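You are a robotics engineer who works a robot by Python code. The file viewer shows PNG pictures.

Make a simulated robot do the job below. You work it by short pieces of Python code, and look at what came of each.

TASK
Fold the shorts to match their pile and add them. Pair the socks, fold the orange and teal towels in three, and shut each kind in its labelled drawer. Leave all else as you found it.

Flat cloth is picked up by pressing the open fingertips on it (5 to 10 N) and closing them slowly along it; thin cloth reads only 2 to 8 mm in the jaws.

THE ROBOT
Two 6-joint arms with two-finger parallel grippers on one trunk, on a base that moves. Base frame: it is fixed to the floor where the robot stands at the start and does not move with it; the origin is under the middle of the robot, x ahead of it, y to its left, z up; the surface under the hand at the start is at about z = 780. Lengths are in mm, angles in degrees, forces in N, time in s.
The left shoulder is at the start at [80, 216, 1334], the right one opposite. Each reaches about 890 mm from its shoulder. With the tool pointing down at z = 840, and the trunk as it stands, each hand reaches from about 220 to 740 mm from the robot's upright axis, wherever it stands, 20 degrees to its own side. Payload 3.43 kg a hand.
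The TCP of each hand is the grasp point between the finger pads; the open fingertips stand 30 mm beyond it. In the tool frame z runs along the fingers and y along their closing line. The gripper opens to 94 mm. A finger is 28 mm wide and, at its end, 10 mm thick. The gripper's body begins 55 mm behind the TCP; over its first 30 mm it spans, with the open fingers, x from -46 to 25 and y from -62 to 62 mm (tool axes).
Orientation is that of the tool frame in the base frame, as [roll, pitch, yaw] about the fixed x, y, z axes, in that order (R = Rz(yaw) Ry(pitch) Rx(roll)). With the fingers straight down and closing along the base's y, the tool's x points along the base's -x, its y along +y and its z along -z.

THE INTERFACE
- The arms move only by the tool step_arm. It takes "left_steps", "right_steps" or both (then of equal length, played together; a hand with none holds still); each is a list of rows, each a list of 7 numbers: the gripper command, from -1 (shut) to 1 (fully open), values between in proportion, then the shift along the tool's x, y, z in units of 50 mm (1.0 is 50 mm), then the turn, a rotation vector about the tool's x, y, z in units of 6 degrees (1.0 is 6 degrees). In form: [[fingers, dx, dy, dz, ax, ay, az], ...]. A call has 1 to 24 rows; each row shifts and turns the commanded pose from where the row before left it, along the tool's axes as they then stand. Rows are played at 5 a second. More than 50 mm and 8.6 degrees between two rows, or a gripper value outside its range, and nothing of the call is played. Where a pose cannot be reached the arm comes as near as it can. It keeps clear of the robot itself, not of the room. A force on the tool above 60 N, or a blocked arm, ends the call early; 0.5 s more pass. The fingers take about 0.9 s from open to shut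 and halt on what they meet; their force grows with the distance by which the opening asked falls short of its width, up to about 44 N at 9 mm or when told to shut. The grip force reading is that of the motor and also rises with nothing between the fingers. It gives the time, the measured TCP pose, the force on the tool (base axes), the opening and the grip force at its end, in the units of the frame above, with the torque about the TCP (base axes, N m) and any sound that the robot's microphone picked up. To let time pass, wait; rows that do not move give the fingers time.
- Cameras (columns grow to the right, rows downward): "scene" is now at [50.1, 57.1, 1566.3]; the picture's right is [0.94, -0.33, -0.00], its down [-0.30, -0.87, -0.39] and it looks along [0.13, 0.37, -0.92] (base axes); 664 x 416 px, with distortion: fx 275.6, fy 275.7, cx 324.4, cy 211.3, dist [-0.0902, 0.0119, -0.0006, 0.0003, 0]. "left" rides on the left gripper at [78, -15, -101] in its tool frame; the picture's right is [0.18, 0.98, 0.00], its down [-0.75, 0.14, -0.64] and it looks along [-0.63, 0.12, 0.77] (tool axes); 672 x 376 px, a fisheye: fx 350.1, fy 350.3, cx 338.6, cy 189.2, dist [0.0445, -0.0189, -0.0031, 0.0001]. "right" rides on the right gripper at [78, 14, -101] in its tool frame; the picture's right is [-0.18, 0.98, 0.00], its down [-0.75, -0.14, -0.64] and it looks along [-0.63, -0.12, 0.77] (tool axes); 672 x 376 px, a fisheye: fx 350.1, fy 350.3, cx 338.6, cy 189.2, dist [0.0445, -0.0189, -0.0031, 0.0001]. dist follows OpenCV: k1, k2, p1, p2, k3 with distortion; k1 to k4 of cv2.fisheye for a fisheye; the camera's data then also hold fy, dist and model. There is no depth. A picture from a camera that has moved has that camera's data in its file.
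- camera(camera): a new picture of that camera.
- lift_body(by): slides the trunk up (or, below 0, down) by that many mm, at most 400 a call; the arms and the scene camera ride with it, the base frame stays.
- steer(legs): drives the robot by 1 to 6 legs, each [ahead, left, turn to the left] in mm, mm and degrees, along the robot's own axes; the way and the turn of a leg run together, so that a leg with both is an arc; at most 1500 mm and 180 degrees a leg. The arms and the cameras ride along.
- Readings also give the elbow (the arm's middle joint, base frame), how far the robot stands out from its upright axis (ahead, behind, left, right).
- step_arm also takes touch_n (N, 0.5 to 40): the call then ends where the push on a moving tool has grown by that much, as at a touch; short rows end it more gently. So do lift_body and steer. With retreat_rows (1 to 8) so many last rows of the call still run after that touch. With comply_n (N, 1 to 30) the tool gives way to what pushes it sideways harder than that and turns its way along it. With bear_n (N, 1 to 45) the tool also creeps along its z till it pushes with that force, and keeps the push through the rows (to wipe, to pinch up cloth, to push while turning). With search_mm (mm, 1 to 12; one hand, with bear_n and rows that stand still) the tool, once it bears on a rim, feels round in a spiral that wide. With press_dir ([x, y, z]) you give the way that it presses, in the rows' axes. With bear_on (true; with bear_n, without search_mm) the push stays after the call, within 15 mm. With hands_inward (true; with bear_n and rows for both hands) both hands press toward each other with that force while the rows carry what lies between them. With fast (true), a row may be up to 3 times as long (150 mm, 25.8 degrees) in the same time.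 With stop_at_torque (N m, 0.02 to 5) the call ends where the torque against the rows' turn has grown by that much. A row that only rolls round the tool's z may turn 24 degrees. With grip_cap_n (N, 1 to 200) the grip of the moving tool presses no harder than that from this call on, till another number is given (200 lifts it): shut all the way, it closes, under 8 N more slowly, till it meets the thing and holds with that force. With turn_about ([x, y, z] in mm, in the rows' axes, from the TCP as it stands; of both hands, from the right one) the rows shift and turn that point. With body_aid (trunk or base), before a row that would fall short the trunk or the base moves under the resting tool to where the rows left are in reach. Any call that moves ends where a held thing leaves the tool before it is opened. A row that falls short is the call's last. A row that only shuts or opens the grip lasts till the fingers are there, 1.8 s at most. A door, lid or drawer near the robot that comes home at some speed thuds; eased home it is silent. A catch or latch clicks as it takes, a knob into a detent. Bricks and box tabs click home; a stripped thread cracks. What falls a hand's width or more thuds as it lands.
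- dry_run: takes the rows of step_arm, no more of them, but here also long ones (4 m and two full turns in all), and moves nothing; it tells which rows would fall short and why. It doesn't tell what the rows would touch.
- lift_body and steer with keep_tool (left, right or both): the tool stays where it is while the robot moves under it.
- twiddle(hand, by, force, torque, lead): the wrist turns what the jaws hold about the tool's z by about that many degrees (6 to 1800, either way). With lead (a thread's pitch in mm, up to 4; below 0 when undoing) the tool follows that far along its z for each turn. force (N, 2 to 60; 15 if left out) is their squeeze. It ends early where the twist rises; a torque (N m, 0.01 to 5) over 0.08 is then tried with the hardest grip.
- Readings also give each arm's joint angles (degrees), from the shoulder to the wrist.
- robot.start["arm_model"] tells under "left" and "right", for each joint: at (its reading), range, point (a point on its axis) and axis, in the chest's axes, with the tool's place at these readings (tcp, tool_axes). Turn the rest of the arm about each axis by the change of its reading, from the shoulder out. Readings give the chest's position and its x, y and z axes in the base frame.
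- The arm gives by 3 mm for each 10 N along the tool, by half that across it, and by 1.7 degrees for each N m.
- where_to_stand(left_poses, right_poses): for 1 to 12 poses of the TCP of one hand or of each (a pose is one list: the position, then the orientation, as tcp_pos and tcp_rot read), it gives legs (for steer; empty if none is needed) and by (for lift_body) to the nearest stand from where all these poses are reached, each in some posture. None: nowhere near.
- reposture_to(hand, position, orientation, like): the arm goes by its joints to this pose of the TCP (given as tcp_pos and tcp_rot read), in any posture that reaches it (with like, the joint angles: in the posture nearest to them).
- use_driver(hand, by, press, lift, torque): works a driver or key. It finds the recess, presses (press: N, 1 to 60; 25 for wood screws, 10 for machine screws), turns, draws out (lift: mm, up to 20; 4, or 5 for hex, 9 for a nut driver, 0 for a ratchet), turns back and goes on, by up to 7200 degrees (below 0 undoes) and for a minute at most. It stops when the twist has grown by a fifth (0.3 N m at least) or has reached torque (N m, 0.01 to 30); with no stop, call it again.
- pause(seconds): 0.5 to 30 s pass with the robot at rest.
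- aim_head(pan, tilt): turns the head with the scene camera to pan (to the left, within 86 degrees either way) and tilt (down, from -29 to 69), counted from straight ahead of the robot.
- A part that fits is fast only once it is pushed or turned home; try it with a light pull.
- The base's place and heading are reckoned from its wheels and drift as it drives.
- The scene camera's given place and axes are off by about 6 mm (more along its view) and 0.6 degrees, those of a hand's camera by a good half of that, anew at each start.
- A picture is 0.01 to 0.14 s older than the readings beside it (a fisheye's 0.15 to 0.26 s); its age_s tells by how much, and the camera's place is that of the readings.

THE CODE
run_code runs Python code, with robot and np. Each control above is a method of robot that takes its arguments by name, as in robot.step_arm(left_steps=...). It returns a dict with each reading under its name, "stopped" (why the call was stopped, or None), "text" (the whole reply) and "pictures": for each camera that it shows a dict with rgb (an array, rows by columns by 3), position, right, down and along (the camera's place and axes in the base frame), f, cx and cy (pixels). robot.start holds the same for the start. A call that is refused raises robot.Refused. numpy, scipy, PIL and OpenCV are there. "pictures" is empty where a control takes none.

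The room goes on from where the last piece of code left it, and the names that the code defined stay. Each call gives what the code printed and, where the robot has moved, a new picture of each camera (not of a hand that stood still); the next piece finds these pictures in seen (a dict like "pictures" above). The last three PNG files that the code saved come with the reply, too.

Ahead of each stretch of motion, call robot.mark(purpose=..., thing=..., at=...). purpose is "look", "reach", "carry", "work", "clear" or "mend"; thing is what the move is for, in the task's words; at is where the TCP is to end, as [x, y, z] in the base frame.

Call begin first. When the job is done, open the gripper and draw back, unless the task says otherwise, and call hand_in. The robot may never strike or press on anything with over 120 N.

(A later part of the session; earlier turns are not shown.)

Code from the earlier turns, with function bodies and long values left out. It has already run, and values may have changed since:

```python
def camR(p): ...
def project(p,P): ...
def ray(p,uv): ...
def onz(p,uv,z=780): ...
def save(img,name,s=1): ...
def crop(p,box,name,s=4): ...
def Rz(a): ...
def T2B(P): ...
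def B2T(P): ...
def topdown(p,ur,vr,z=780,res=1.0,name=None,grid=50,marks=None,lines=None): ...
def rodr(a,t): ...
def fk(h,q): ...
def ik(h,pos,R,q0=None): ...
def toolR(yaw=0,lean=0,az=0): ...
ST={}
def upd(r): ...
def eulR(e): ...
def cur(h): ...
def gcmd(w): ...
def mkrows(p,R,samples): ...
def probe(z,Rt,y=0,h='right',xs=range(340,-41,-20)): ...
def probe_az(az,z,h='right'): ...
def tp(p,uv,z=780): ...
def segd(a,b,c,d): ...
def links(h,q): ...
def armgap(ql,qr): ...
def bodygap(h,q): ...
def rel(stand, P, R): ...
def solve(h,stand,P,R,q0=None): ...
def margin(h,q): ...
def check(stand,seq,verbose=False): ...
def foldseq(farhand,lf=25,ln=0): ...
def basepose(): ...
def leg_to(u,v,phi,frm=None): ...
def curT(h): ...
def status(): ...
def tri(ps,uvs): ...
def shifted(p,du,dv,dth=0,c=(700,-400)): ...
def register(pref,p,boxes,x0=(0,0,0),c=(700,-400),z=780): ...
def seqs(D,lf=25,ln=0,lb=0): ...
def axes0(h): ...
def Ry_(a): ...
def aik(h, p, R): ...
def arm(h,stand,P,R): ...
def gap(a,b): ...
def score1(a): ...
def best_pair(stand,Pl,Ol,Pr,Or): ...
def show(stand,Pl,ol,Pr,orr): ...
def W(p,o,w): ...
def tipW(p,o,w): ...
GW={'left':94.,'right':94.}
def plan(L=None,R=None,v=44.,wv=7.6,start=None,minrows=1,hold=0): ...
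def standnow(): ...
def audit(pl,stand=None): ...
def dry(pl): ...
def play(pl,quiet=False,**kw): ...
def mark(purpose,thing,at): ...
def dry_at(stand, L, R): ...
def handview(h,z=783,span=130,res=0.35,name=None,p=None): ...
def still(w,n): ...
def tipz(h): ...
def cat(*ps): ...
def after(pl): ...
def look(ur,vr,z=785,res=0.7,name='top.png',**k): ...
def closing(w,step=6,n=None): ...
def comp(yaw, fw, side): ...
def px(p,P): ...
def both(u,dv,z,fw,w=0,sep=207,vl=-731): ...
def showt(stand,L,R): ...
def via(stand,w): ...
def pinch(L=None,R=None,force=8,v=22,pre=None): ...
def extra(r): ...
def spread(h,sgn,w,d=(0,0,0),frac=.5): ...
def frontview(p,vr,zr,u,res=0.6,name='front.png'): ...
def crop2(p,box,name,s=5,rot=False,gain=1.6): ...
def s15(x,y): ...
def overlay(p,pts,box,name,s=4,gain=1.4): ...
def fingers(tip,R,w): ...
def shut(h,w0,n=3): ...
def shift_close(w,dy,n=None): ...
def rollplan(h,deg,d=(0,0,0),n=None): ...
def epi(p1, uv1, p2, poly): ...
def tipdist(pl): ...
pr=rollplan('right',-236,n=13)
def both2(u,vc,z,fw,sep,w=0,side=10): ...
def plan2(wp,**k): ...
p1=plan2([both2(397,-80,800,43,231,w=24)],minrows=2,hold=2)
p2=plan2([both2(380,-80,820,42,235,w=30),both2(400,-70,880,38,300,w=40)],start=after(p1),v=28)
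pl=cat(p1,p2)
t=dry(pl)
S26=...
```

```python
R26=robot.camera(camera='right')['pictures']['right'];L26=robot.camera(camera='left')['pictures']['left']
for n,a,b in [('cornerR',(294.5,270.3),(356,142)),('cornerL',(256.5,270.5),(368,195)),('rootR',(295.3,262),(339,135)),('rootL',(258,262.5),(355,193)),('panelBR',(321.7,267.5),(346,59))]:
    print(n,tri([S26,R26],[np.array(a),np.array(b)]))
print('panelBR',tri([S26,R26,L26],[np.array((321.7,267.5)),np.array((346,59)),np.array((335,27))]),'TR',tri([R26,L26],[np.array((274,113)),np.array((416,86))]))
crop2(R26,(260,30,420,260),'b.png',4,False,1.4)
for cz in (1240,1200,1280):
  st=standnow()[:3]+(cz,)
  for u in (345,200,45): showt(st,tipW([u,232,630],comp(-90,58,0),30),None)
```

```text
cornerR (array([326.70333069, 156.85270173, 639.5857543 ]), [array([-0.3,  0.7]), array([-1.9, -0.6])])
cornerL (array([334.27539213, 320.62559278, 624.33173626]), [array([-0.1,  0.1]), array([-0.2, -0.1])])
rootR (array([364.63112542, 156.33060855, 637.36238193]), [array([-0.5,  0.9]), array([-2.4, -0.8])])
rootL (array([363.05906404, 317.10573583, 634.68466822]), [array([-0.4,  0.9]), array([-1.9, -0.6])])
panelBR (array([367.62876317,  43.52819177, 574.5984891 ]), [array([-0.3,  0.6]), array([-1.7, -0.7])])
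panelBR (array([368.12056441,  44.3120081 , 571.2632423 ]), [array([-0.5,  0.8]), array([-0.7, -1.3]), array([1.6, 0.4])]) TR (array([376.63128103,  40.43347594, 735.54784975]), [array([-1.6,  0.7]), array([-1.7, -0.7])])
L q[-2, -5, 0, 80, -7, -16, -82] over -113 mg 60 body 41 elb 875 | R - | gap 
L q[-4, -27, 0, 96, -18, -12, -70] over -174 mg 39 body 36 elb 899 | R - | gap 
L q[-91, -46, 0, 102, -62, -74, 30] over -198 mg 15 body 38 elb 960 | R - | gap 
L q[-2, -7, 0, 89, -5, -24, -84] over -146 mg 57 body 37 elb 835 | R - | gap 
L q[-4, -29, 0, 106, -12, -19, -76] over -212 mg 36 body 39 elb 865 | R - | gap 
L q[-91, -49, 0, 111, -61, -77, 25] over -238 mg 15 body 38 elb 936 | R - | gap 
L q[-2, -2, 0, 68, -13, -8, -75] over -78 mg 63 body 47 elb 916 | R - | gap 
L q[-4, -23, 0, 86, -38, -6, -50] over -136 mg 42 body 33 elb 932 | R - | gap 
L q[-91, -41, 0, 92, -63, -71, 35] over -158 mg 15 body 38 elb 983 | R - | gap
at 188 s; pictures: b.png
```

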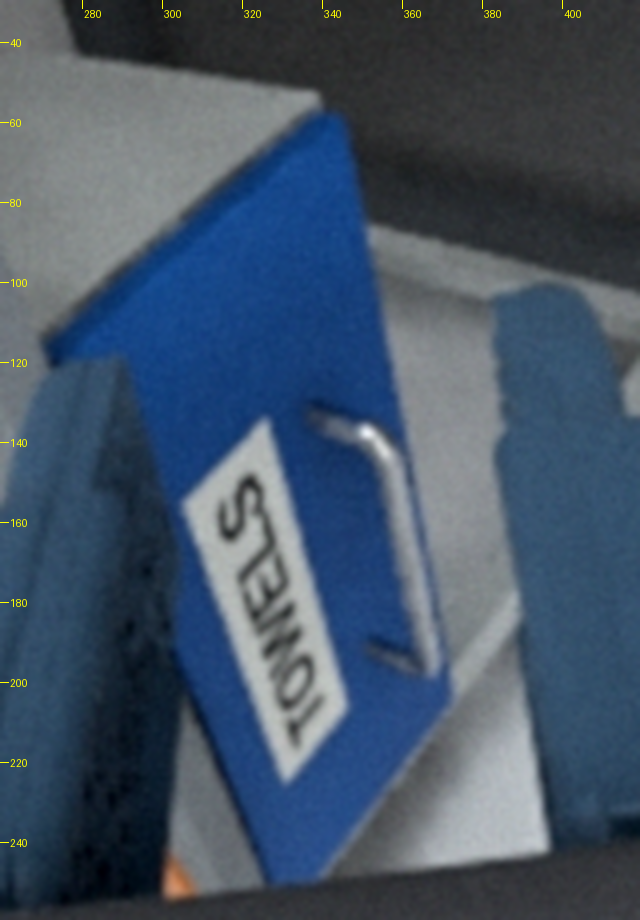

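```python
oH=comp(-90,45,0)
st=standnow()[:3]+(1240,)
for u in (336,200,50): showt(st,tipW([u,237,626],oH,30),None)
mark("reach","the TOWELS drawer",[280,237,690])
r=upd(robot.lift_body(by=1240-ST['chest position'][2])); extra(r)
pl=plan(L=[tipW(np.array([328,237,634])-oH[:,2]*40,oH,36)],R=[tipW([215,-130,830],comp(90,30,8),40)]); print(audit(pl)); t=dry(pl); print(t)
if 'every row' in t:
    r=play(pl); L27=robot.camera(camera='left')['pictures']['left']
    overlay(L27,[[(328,160,634),(328,315,634)]]+fingers([335,237,627],oH,30),(150,0,500,260),'a.png',3.5)
```

```text
L q[-1, -3, 0, 85, -1, -36, -88] over -131 mg 62 body 44 elb 876 | R - | gap 
L q[-2, -24, 0, 102, -3, -33, -86] over -198 mg 41 body 29 elb 894 | R - | gap 
L q[-10, -46, 0, 111, -21, -22, -63] over -234 mg 20 body 46 elb 960 | R - | gap 
(6, {'over': -181, 'mg': 11, 'body': 29, 'elb': 877, 'gap': 224})
every row is in reach
t 194.2 base [-235.    28.9   -0.3] chest z 1240.5 stopped None
  left [278.4 237.  682.9] z [ 0.71 -0.   -0.71] y [ 0.71 -0.    0.71] w 38.1 gf 0.1 F [-1.1 -1.4  0.2] q [-2.0, -10.1, 0.0, 97.9, -2.2, -42.8, -86.8]
  right [ 199.9 -133.6  854.7] z [ 0.5   0.14 -0.86] y [-0.87 -0.   -0.5 ] w 38.5 gf 0.2 F [-0.1 -1.4  0.4] q [-4.9, -9.8, 0.0, 135.2, 5.7, -94.8, -85.5]
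at 194 s; pictures: scene, right, left, a.png
```

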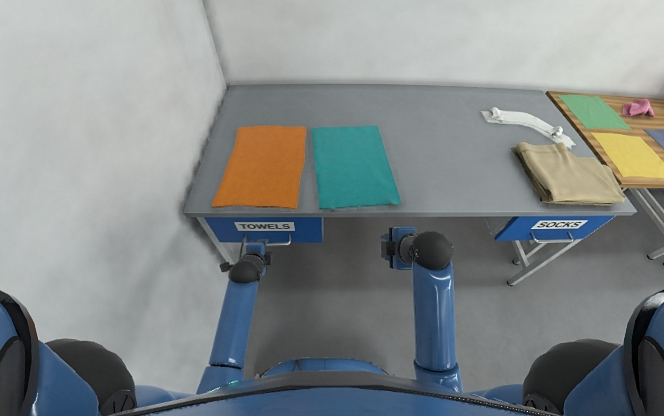

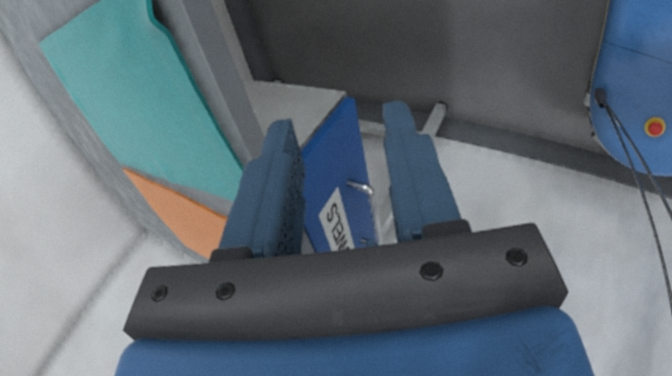

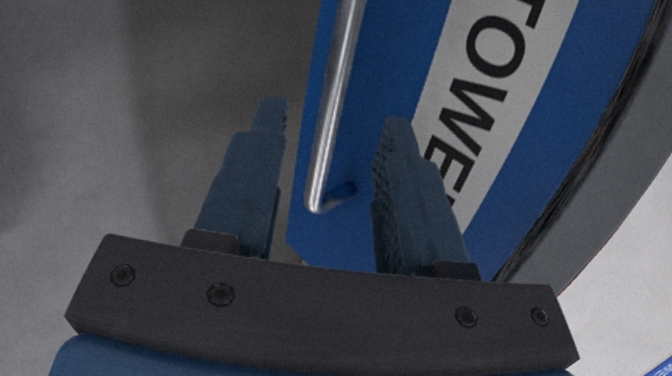

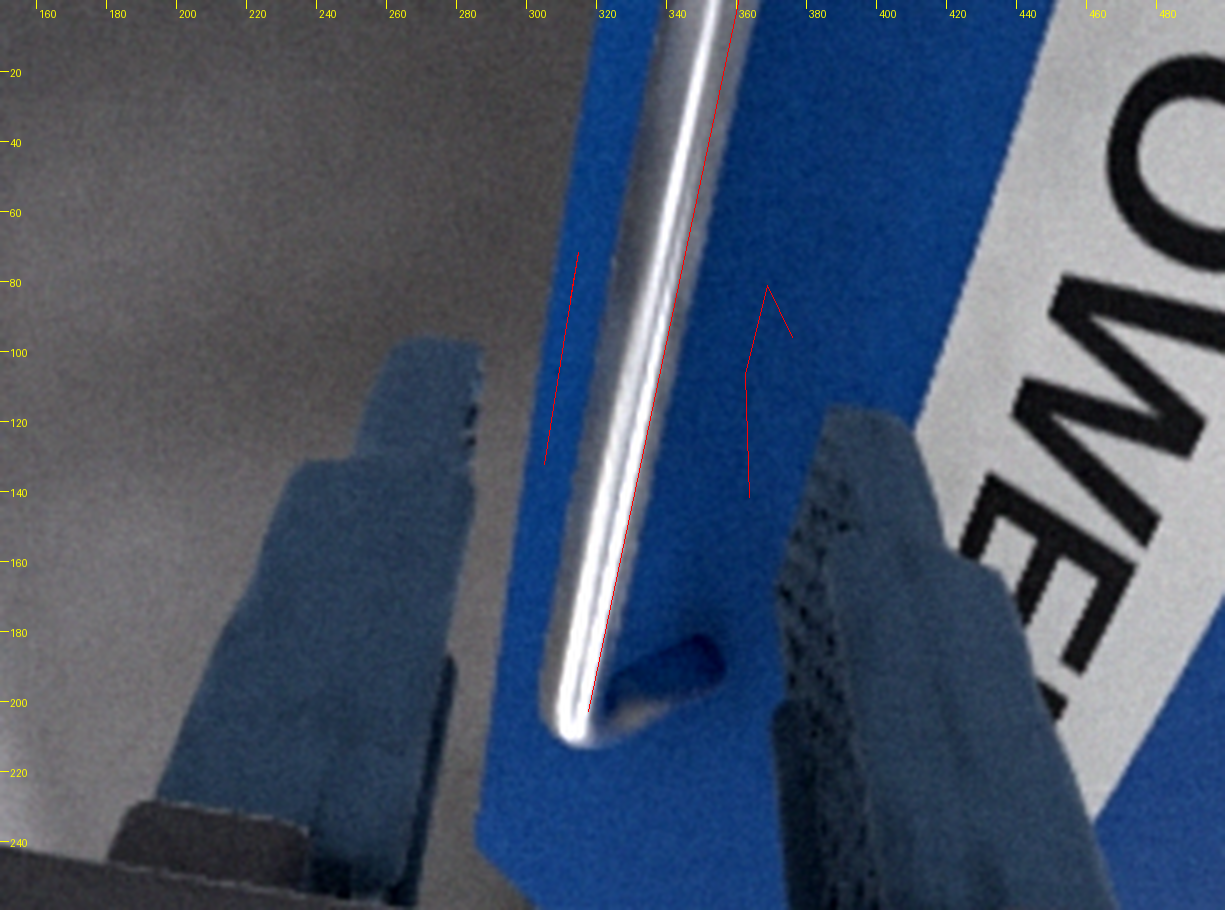

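```python
mark("reach","the TOWELS drawer",[316,237,642])
pl=plan(L=[tipW([337,237,620.5],oH,28)],v=20)
r=upd(robot.step_arm(left_steps=pl['left'][0]+[[gcmd(20),0,0,0.002,0,0,0],[-1,0,0,0,0,0,0],[-1,0,0,0,0,0,0]])); extra(r); GW['left']=0; status()
if r['stopped'] is None and 7<ST['left_gripper_width']<17:
    P,Rl=curT('left'); mark("work","the TOWELS drawer",P+[-200,0,0])
    pl=plan(L=[(P+[-8,0,0],Rl,0)],v=4); pl=cat(pl,plan(L=[(P+[-200,0,0],Rl,0)],v=22,start=after(pl)))
    r=play(pl,comply_n=8)
```

```text
t 196.3 base [-234.9   28.9   -0.3] chest z 1240.5 stopped None
  left [318.4 236.8 643.1] z [ 0.71  0.   -0.7 ] y [0.7  0.   0.71] w 11.7 gf 43.4 F [ 1.4 -0.4  1.1] q [-1.8, -2.6, 0.0, 83.0, -2.4, -35.2, -86.4]
  right [ 200.4 -133.6  854.3] z [ 0.49  0.14 -0.86] y [-0.87 -0.   -0.5 ] w 38.5 gf 0.0 F [-0.4 -1.5  0.1] q [-4.9, -9.8, 0.0, 135.1, 5.7, -94.7, -85.5]
t 199.3 base [-235.    28.9   -0.3] chest z 1240.5 stopped None
  left [120.3 236.3 643.3] z [ 0.71  0.   -0.7 ] y [0.7  0.01 0.71] w 11.7 gf 44.1 F [ 6.9 -5.9 -0.9] q [-4.9, -32.6, 0.0, 105.6, -7.8, -27.8, -79.3]
  right [ 200.8 -133.8  854. ] z [ 0.49  0.14 -0.86] y [-0.87 -0.   -0.5 ] w 38.5 gf 0.3 F [-0.7  0.2  0.8] q [-4.9, -9.8, 0.0, 135.1, 5.7, -94.7, -85.5]
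at 199 s; pictures: scene, left
```

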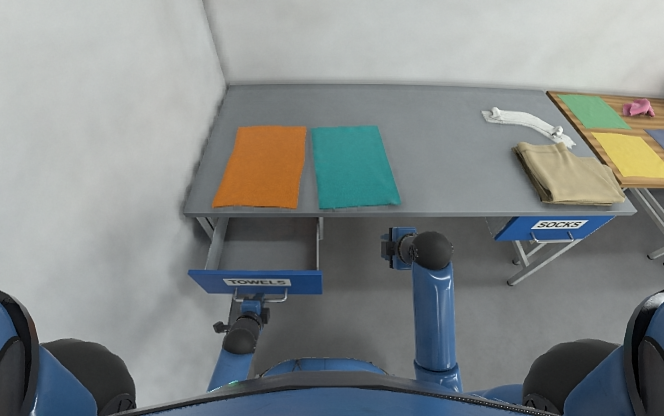

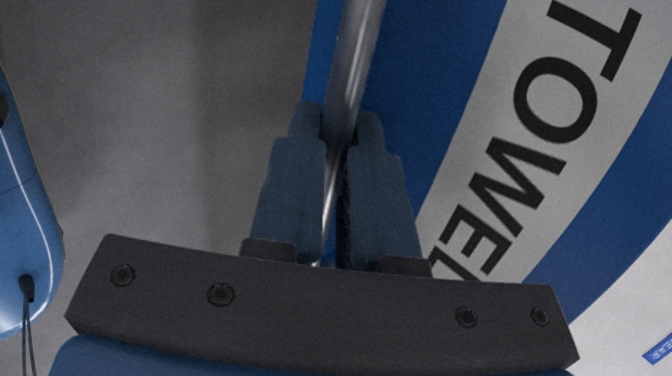

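```python
P,Rl=curT('left'); mark("work","the TOWELS drawer",P+[-90,0,0])
pl=plan(L=[(P+[-90,-0.5,0],Rl,0)],v=12); print(audit(pl),dry(pl))
r=play(pl,comply_n=8,touch_n=20)
S28=robot.camera(camera='scene')['pictures']['scene']; crop2(S28,(160,190,350,340),'c.png',7,False,1.5)
```

```text
(9, {'over': -214, 'mg': 20, 'body': 40, 'elb': 918, 'gap': 321}) every row is in reach
t 203.4 base [-235.    29.    -0.3] chest z 1240.5 stopped None
  left [ 30.9 236.  643.5] z [ 0.71  0.01 -0.7 ] y [0.7  0.01 0.71] w 11.7 gf 43.8 F [9.  3.6 0.2] q [-18.2, -44.9, 0.0, 109.4, -33.6, -24.4, -45.4]
  right [ 201.  -133.4  854. ] z [ 0.49  0.14 -0.86] y [-0.87 -0.   -0.5 ] w 38.5 gf 0.0 F [-1.3 -0.3  0.8] q [-4.9, -9.8, 0.0, 135.1, 5.7, -94.7, -85.5]
at 204 s; pictures: scene, left, c.png
```

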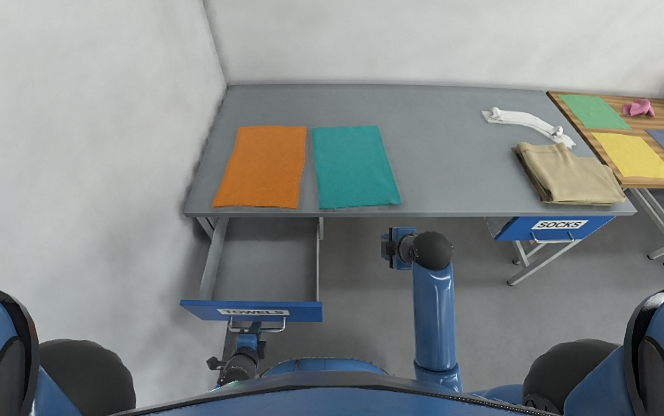

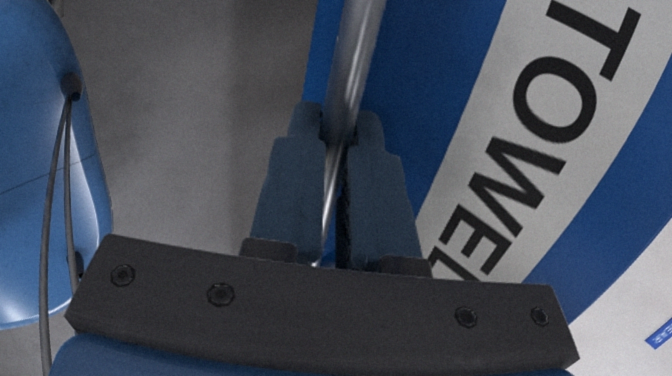

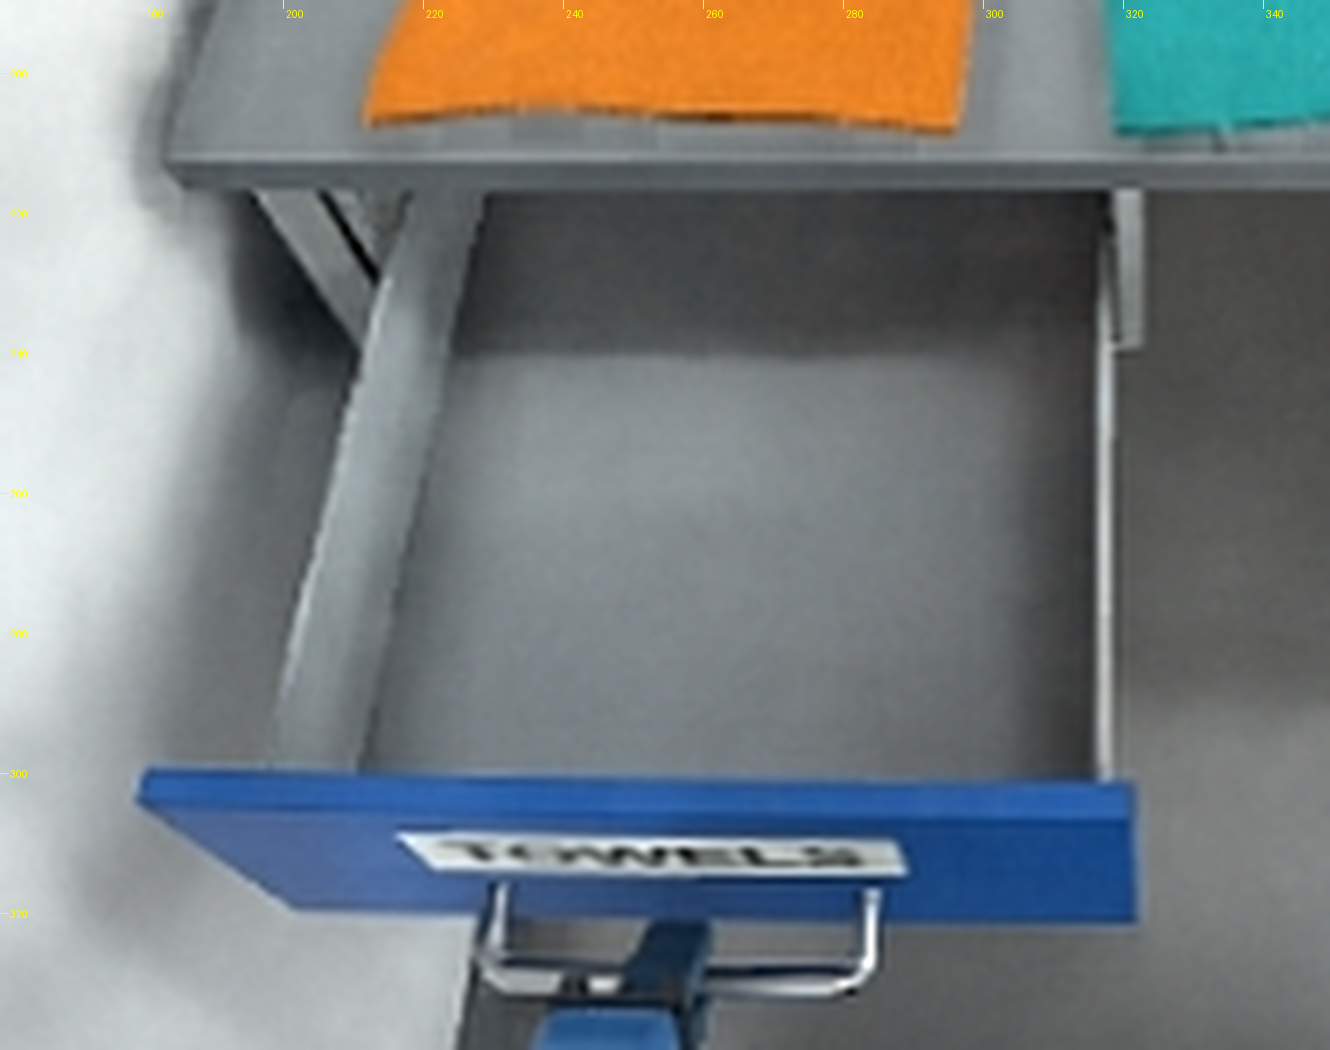

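```python
def onv(p,uv,v):
    d=B2T(ray(p,[uv])[0]);o=B2T(p['position']); return (o+d*(v-o[1])/d[1]).round()
def onu(p,uv,u):
    d=B2T(ray(p,[uv])[0]);o=B2T(p['position']); return (o+d*(u-o[0])/d[0]).round()
print('front top corners',onu(S28,(179,304),77),onu(S28,(321.5,306.5),77),'bottom',onu(S28,(201.5,319.5),77),onu(S28,(322,321),77),'top back',tp(S28,[(180.5,299.3),(321.5,301.3)],745).round())
print('right wall inner',tp(S28,[(316.3,290),(316.3,240)],680).round(),tp(S28,[(318.5,290)],680).round())
for v in (415,420,425): print(v,'top',onv(S28,(204.5,270),v),onv(S28,(213.5,232),v),'floor',onv(S28,(218,270),v),onv(S28,(227,228),v))
print(tp(S28,[(250,212.5)],780).round())
```

```text
front top corners [ 77. 421. 762.] [ 77.  39. 758.] bottom [ 77. 423. 594.] [ 77.  39. 597.] top back [[ 95. 430. 745.]
 [ 95.  39. 745.]]
right wall inner [[149.  56. 680.]
 [320.  58. 680.]] [[149.  49. 680.]]
415 top [214. 415. 672.] [353. 415. 676.] floor [259. 415. 566.] [435. 415. 569.]
420 top [218. 420. 662.] [359. 420. 665.] floor [264. 420. 554.] [443. 420. 557.]
425 top [222. 425. 651.] [366. 425. 655.] floor [269. 425. 542.] [450. 425. 545.]
[[363. 265. 780.]]
at 204 s; pictures: none, as the robot has not moved
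```

```python
st=(-137,128,0,1240.5)
wl=tipW([514,358,812],comp(-90,0,-6),44); wr=tipW([509,137,812],comp(90,0,10),44)
showt(st,wl,wr)
P,Rl=curT('left')
mark("clear","the TOWELS drawer",P-Rl[:,2]*30)
p0=plan(L=[(P,Rl,36)],R=[curT('right')+(40,)],minrows=2,hold=1)
a=via(st,wl);b=via(st,wr)
p1=plan(L=[(P-Rl[:,2]*32,Rl,36),tipW([60,245,790],comp(-90,32,0),44),tipW([250,255,850],comp(-90,15,-4),44),a],
        R=[tipW([230,-120,838],comp(90,28,8),44),tipW([290,-60,850],comp(90,20,9),44),tipW([360,0,842],comp(90,10,10),44),b],start=after(p0))
pl=cat(p0,p1); print(audit(pl)); t=dry(pl); print(t)
print([ (x[0]+x[1][:,2]*30).round().tolist() for x in pl['left'][1]])
```

```text
L q[4, 39, 0, 68, 6, -108, -92] over -79 mg 6 body 193 elb 984 | R q[-18, 44, 0, 60, 10, -100, -70] over -56 mg 14 body 151 elb 1004 | gap 135
(19, {'over': -56, 'mg': -3, 'body': 19, 'elb': 876, 'gap': 134})
left hand would fall short: row 9, 10, 11 (row 9: joint 3 at its end (1 is at the shoulder); short by 5.0 mm and 0.0 degrees; another posture of the arm reaches the last pose; with body_aid the robot looks for a place from which the rows are in reach)
[[52.0, 236.0, 622.0], [52.0, 236.0, 622.0], [52.0, 236.0, 622.0], [52.0, 236.0, 622.0], [33.0, 236.0, 638.0], [30.0, 237.0, 673.0], [37.0, 239.0, 718.0], [47.0, 242.0, 761.0], [60.0, 245.0, 790.0], [82.0, 247.0, 808.0], [117.0, 250.0, 825.0], [160.0, 252.0, 838.0], [205.0, 254.0, 847.0], [247.0, 255.0, 850.0], [285.0, 255.0, 848.0], [323.0, 256.0, 843.0], [361.0, 256.0, 833.0], [400.0, 256.0, 820.0], [417.0, 256.0, 812.0]]
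at 204 s; pictures: scene
```

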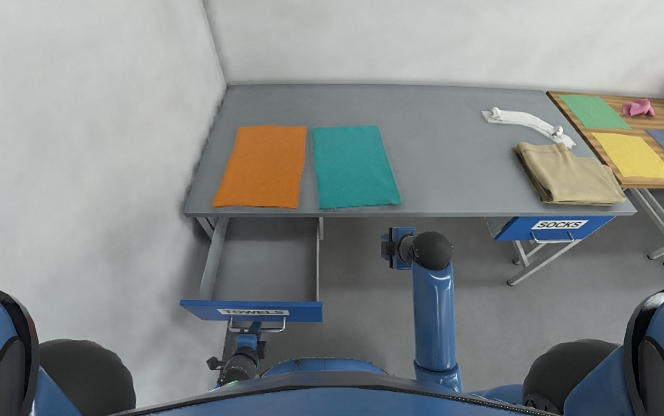

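```python
p1=plan(L=[(P-Rl[:,2]*32,Rl,36),tipW([48,243,768],comp(-90,16,0),44),tipW([200,252,815],comp(-90,8,-4),44),a],
        R=[tipW([225,-122,836],comp(90,28,8),44),tipW([300,-50,845],comp(90,18,9),44),tipW([360,0,835],comp(90,10,10),44),b],start=after(p0))
pl=cat(p0,p1); print(audit(pl)); t=dry(pl); print(t)
if 'every row' in t:
    r=play(p0,quiet=True); mark("reach","the orange towel",wl[0]); r=play(p1,quiet=True)
    r=upd(robot.steer(legs=[leg_to(*st[:3])])); extra(r); status(); print(tipz('left'),tipz('right'),ST['stands out'])
    S29=look((50,900),(-300,550),z=783,res=0.8)
    PL=handview('left',783,span=200,res=0.5);PR=handview('right',783,span=200,res=0.5)
```

```text
(19, {'over': -56, 'mg': -5, 'body': 20, 'elb': 876, 'gap': 134})
left hand would fall short: row 12, 13, 14, 15, 16, 17, 18 (row 12: joint 5 at its end (1 is at the shoulder); short by 13.0 mm and 1.0 degrees; another posture of the arm reaches the last pose; with body_aid the robot looks for a place from which the rows are in reach)
at 204 s; pictures: scene
```

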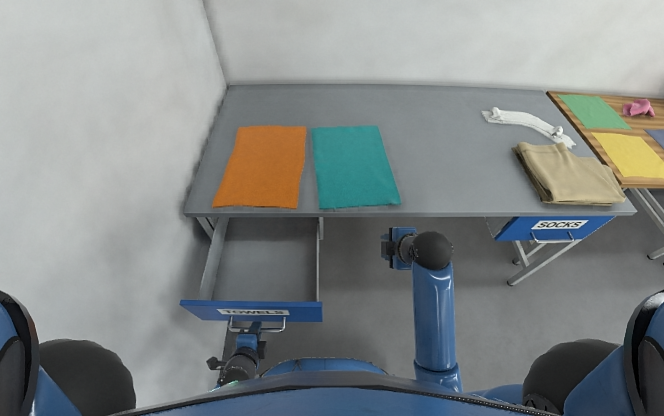

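```python
p1=plan(L=[(P-Rl[:,2]*32,Rl,36),tipW([50,243,770],comp(-90,19,0),44),tipW([250,252,812],comp(-90,16,-4),44),a],
        R=[tipW([225,-122,836],comp(90,28,8),44),tipW([290,-60,840],comp(90,20,9),44),tipW([360,0,828],comp(90,12,10),44),b],start=after(p0))
pl=cat(p0,p1); print(audit(pl)); t=dry(pl); print(t)
if 'every row' in t:
    mark("clear","the TOWELS drawer",P-Rl[:,2]*30)
    r=play(p0,quiet=True); mark("reach","the orange towel",wl[0]); r=play(p1,quiet=True)
    r=upd(robot.steer(legs=[leg_to(*st[:3])])); extra(r); status(); print(tipz('left'),tipz('right'),ST['stands out'])
    S29=look((50,900),(-300,550),z=783,res=0.8)
    PL=handview('left',783,span=200,res=0.5);PR=handview('right',783,span=200,res=0.5)
```

```text
(19, {'over': -56, 'mg': 2, 'body': 21, 'elb': 876, 'gap': 134})
every row is in reach
t 211.0 base [-146.5  127.2    0.4] chest z 1240.0 stopped None
  left [504.3 359.6 840.7] z [-0.01 -0.1  -1.  ] y [ 1.   -0.   -0.01] w 43.7 gf 0.0 F [-1.2 -0.3 -1.2] q [3.2, 39.0, 0.0, 68.8, 6.1, -108.5, -91.8]
  right [503.8 129.9 843.1] z [ 0.    0.17 -0.98] y [-1.  0. -0.] w 43.6 gf 0.1 F [-0.4 -0.4  0.3] q [-17.4, 43.5, 0.0, 60.6, 9.6, -100.9, -70.0]
[504.1 356.6 810.8] [503.8 135.1 813.6] [700.0, 380.0, 340.0, 350.0]
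at 211 s; pictures: scene, right, left, top.png, left_top.png, right_top.png
```

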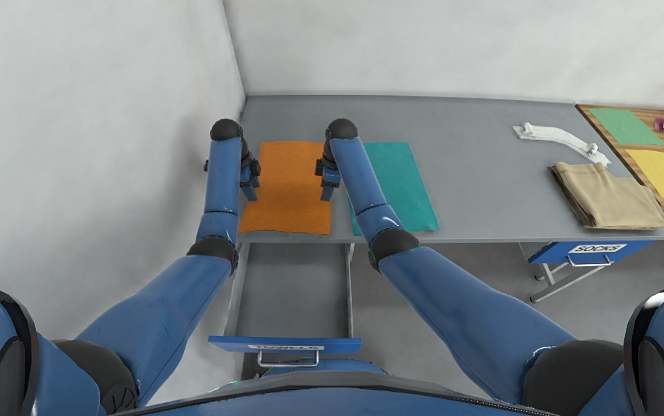

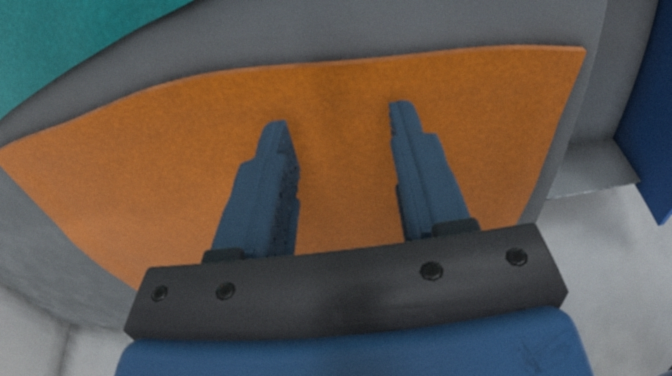

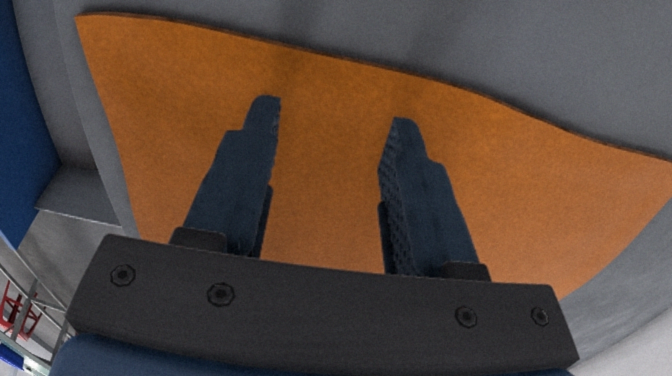

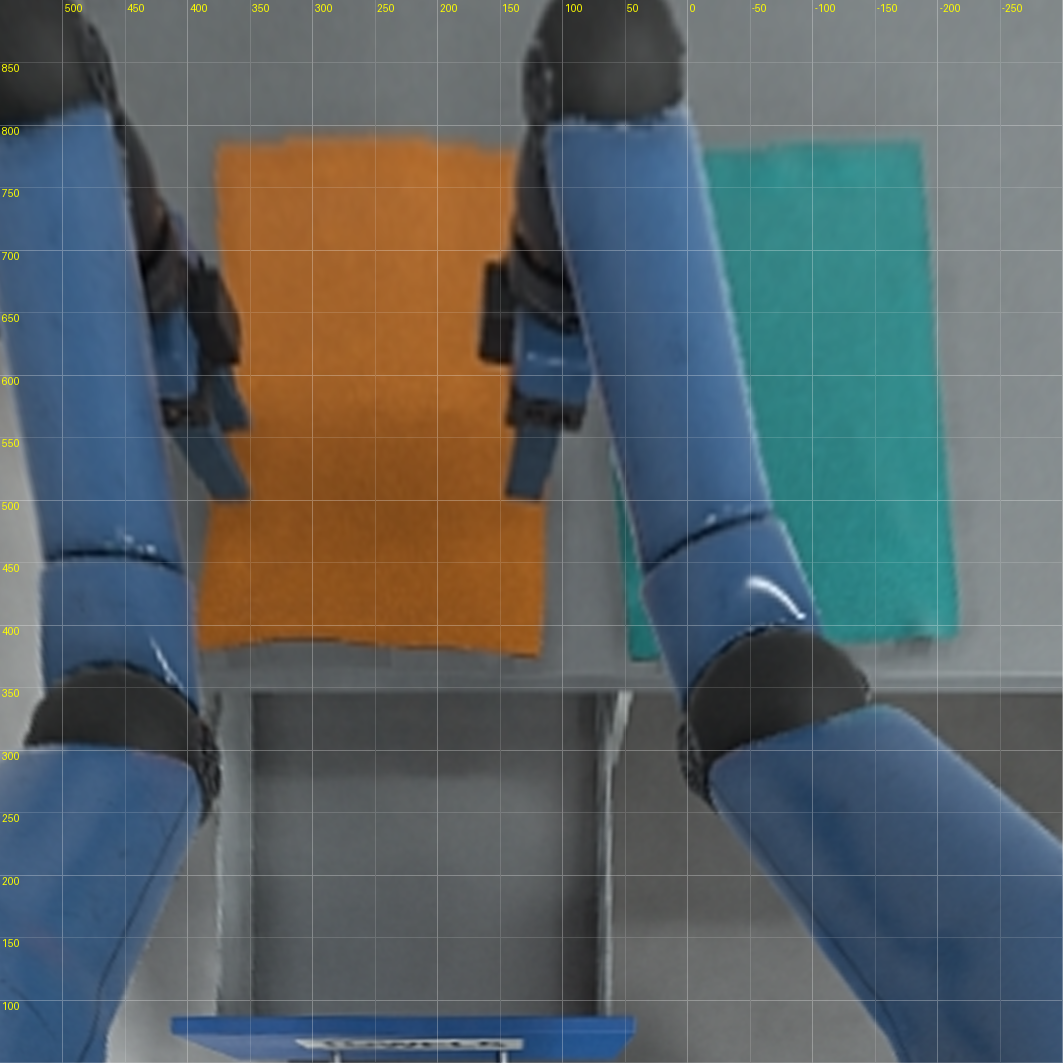

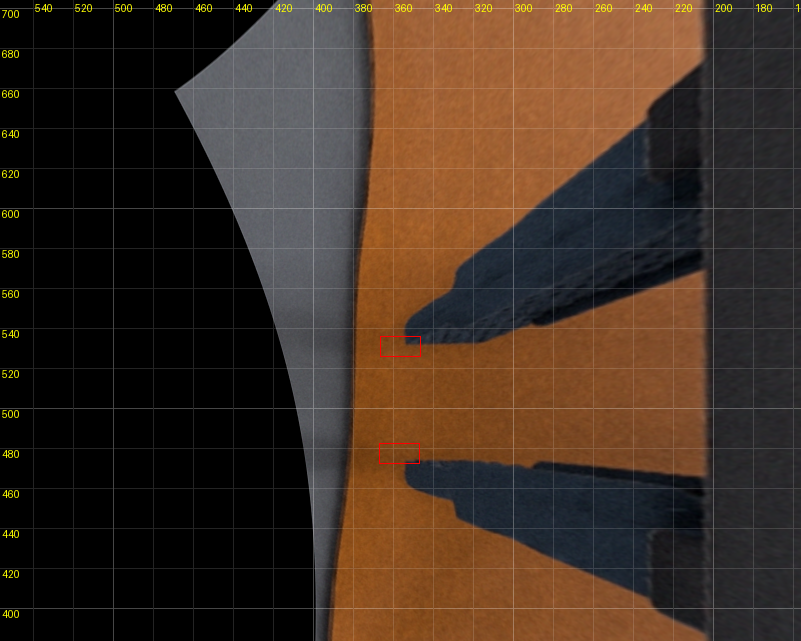

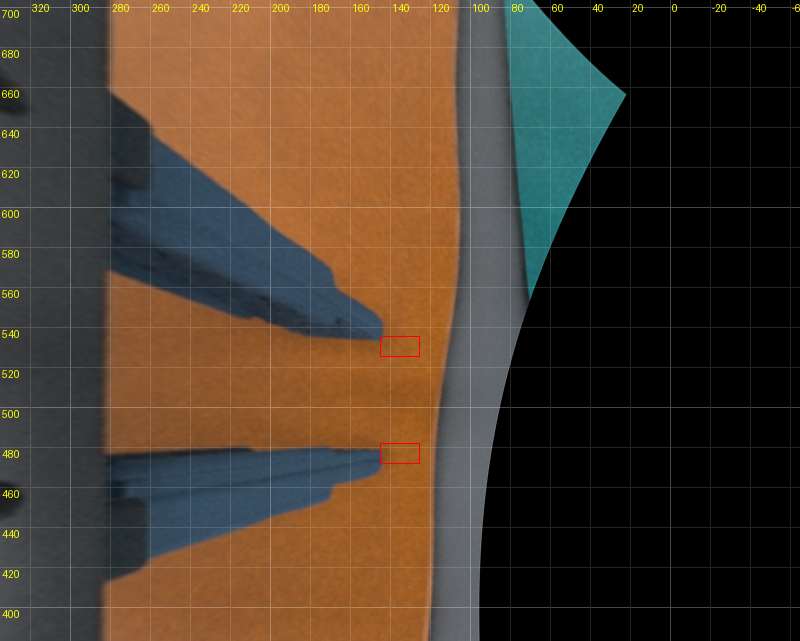

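```python
cl=tp(PL,[(76,15)],784)[0];cr=tp(PR,[(585,48)],784)[0];print(cl.round(),cr.round(),tp(PR,[(-3,150)],784).round(),tp(PL,[(680,163)],784).round())
ul=cl[0]+135;ur=cr[0]+136
mark("work","the orange towel",[ul,360,813])
r=pinch(L=[tipW([ul,358,790],comp(-90,0,-6),44)],R=[tipW([ur,137,790.5],comp(90,0,10),44)])
```

```text
[363. 392. 784.] [371. 123. 784.] [[754. 105. 784.]] [[765. 378. 784.]]
(3, {'over': -44, 'mg': 7, 'body': 154, 'elb': 976, 'gap': 134})
t 226.2 base [-142.9  131.4    0.3] chest z 1240.1 stopped None
  left [498.4 361.6 814. ] z [ 0.01 -0.1  -0.99] y [ 1.   -0.    0.01] w 4.3 gf 44.2 F [-1.8 -0.7  8.6] q [3.4, 36.6, 0.0, 68.3, 6.2, -104.9, -92.3]
  right [506.9 134.6 815. ] z [ 0.01  0.18 -0.98] y [-1.    0.   -0.01] w 4.2 gf 43.8 F [-0.6  0.   7. ] q [-17.6, 43.6, 0.0, 55.4, 9.6, -95.5, -70.7]
[array([498.6, 358.5, 784.2]), array([507. , 139.8, 785.5])]
at 226 s; pictures: scene, right, left
```

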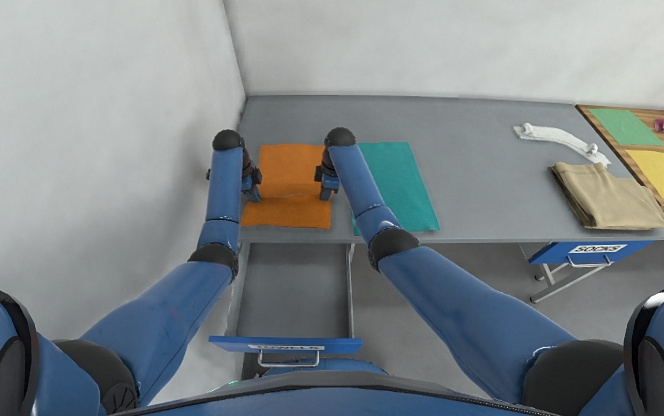

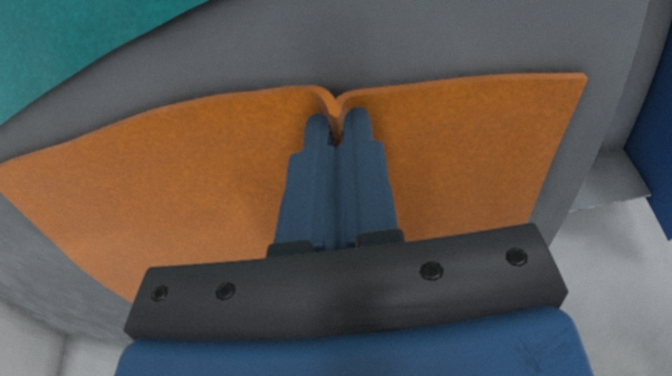

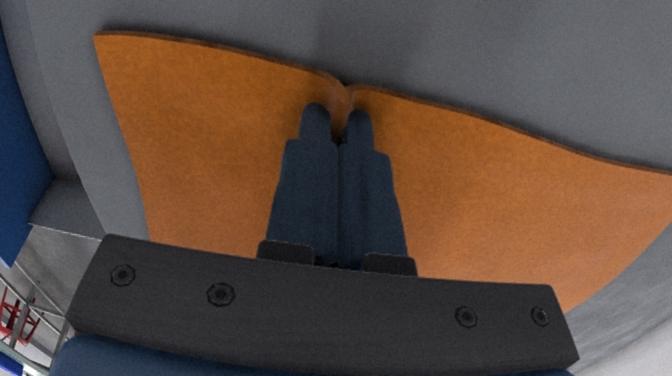

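```python
S30=look((330,850),(50,450),z=783,res=0.5)
L30=robot.camera(camera='left')['pictures']['left'];R30=robot.camera(camera='right')['pictures']['right']
print(tp(L30,[(95,33)],784).round(),tp(R30,[(586,76)],784).round())
for h in('left','right'): print(h,'tip in scene',tp(S30,[project(S30,T2B(tipz(h)))[0]],783).round())
topdown(L30,(330,850),(50,450),z=783,res=0.5,name='a.png');topdown(R30,(330,850),(50,450),z=783,res=0.5,name='b.png')
```

```text
[[390. 396. 784.]] [[393. 125. 784.]]
left tip in scene [[499. 359. 783.]]
right tip in scene [[509. 140. 783.]]
at 226 s; pictures: top.png, a.png, b.png
```

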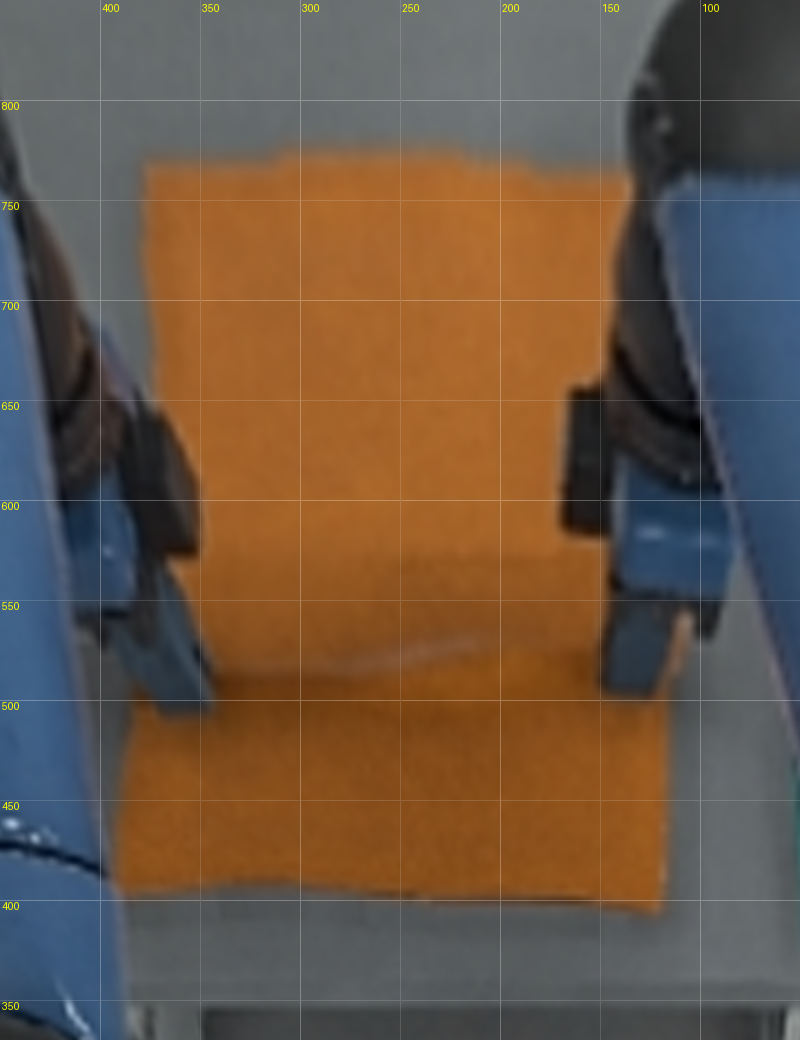

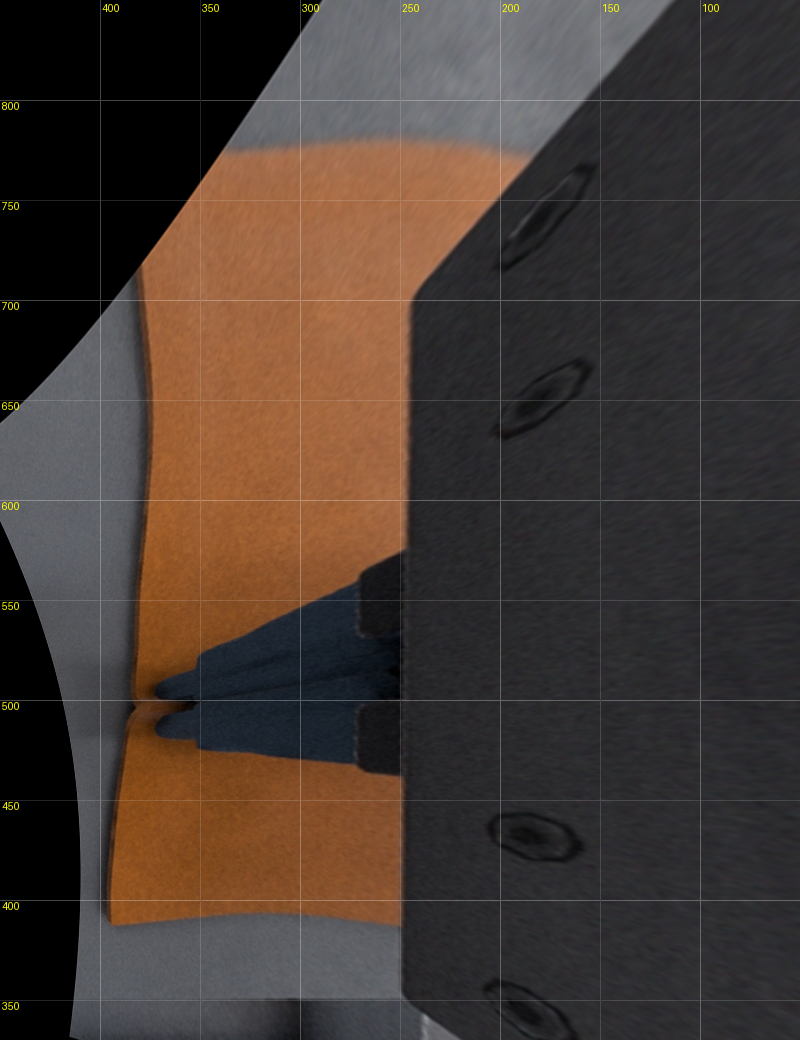

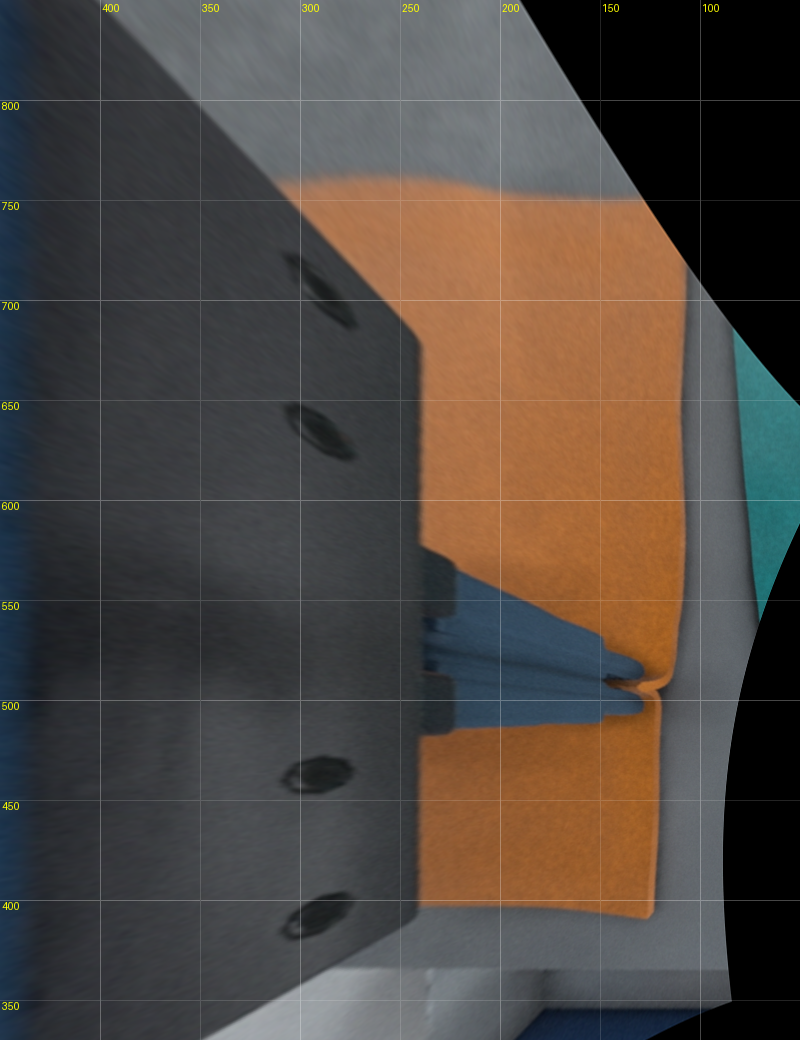

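```python
mark("mend","the orange towel",[514,360,814])
oL=comp(-90,0,-6)
op=[[gcmd(x),0,0,0.002,0,0,0] for x in (14,22,30,38,44,44)]
r=upd(robot.step_arm(left_steps=op)); GW['left']=44
r=pinch(L=[tipW([502,358,797],oL,44),tipW([514,358,796],oL,44),tipW([515,358,792],oL,44)],v=12)
S30=look((330,850),(50,450),z=783,res=0.5)
```

```text
(4, {'over': -65, 'mg': 8, 'body': 184, 'elb': 973, 'gap': 132})
t 235.8 base [-142.9  131.4    0.3] chest z 1240.0 stopped None
  left [515.7 361.5 814.2] z [-0.   -0.1  -0.99] y [ 1.    0.01 -0.  ] w 4.2 gf 44.3 F [-0.1 -1.4  7. ] q [3.2, 40.3, 0.0, 61.7, 5.9, -102.5, -91.9]
  right [507.  134.5 814.9] z [ 0.    0.18 -0.98] y [-1.  0. -0.] w 4.2 gf 44.0 F [-1.1  0.1  7.4] q [-17.6, 43.6, 0.0, 55.4, 9.6, -95.6, -70.7]
[array([515.6, 358.4, 784.4])]
at 236 s; pictures: scene, left, top.png
```

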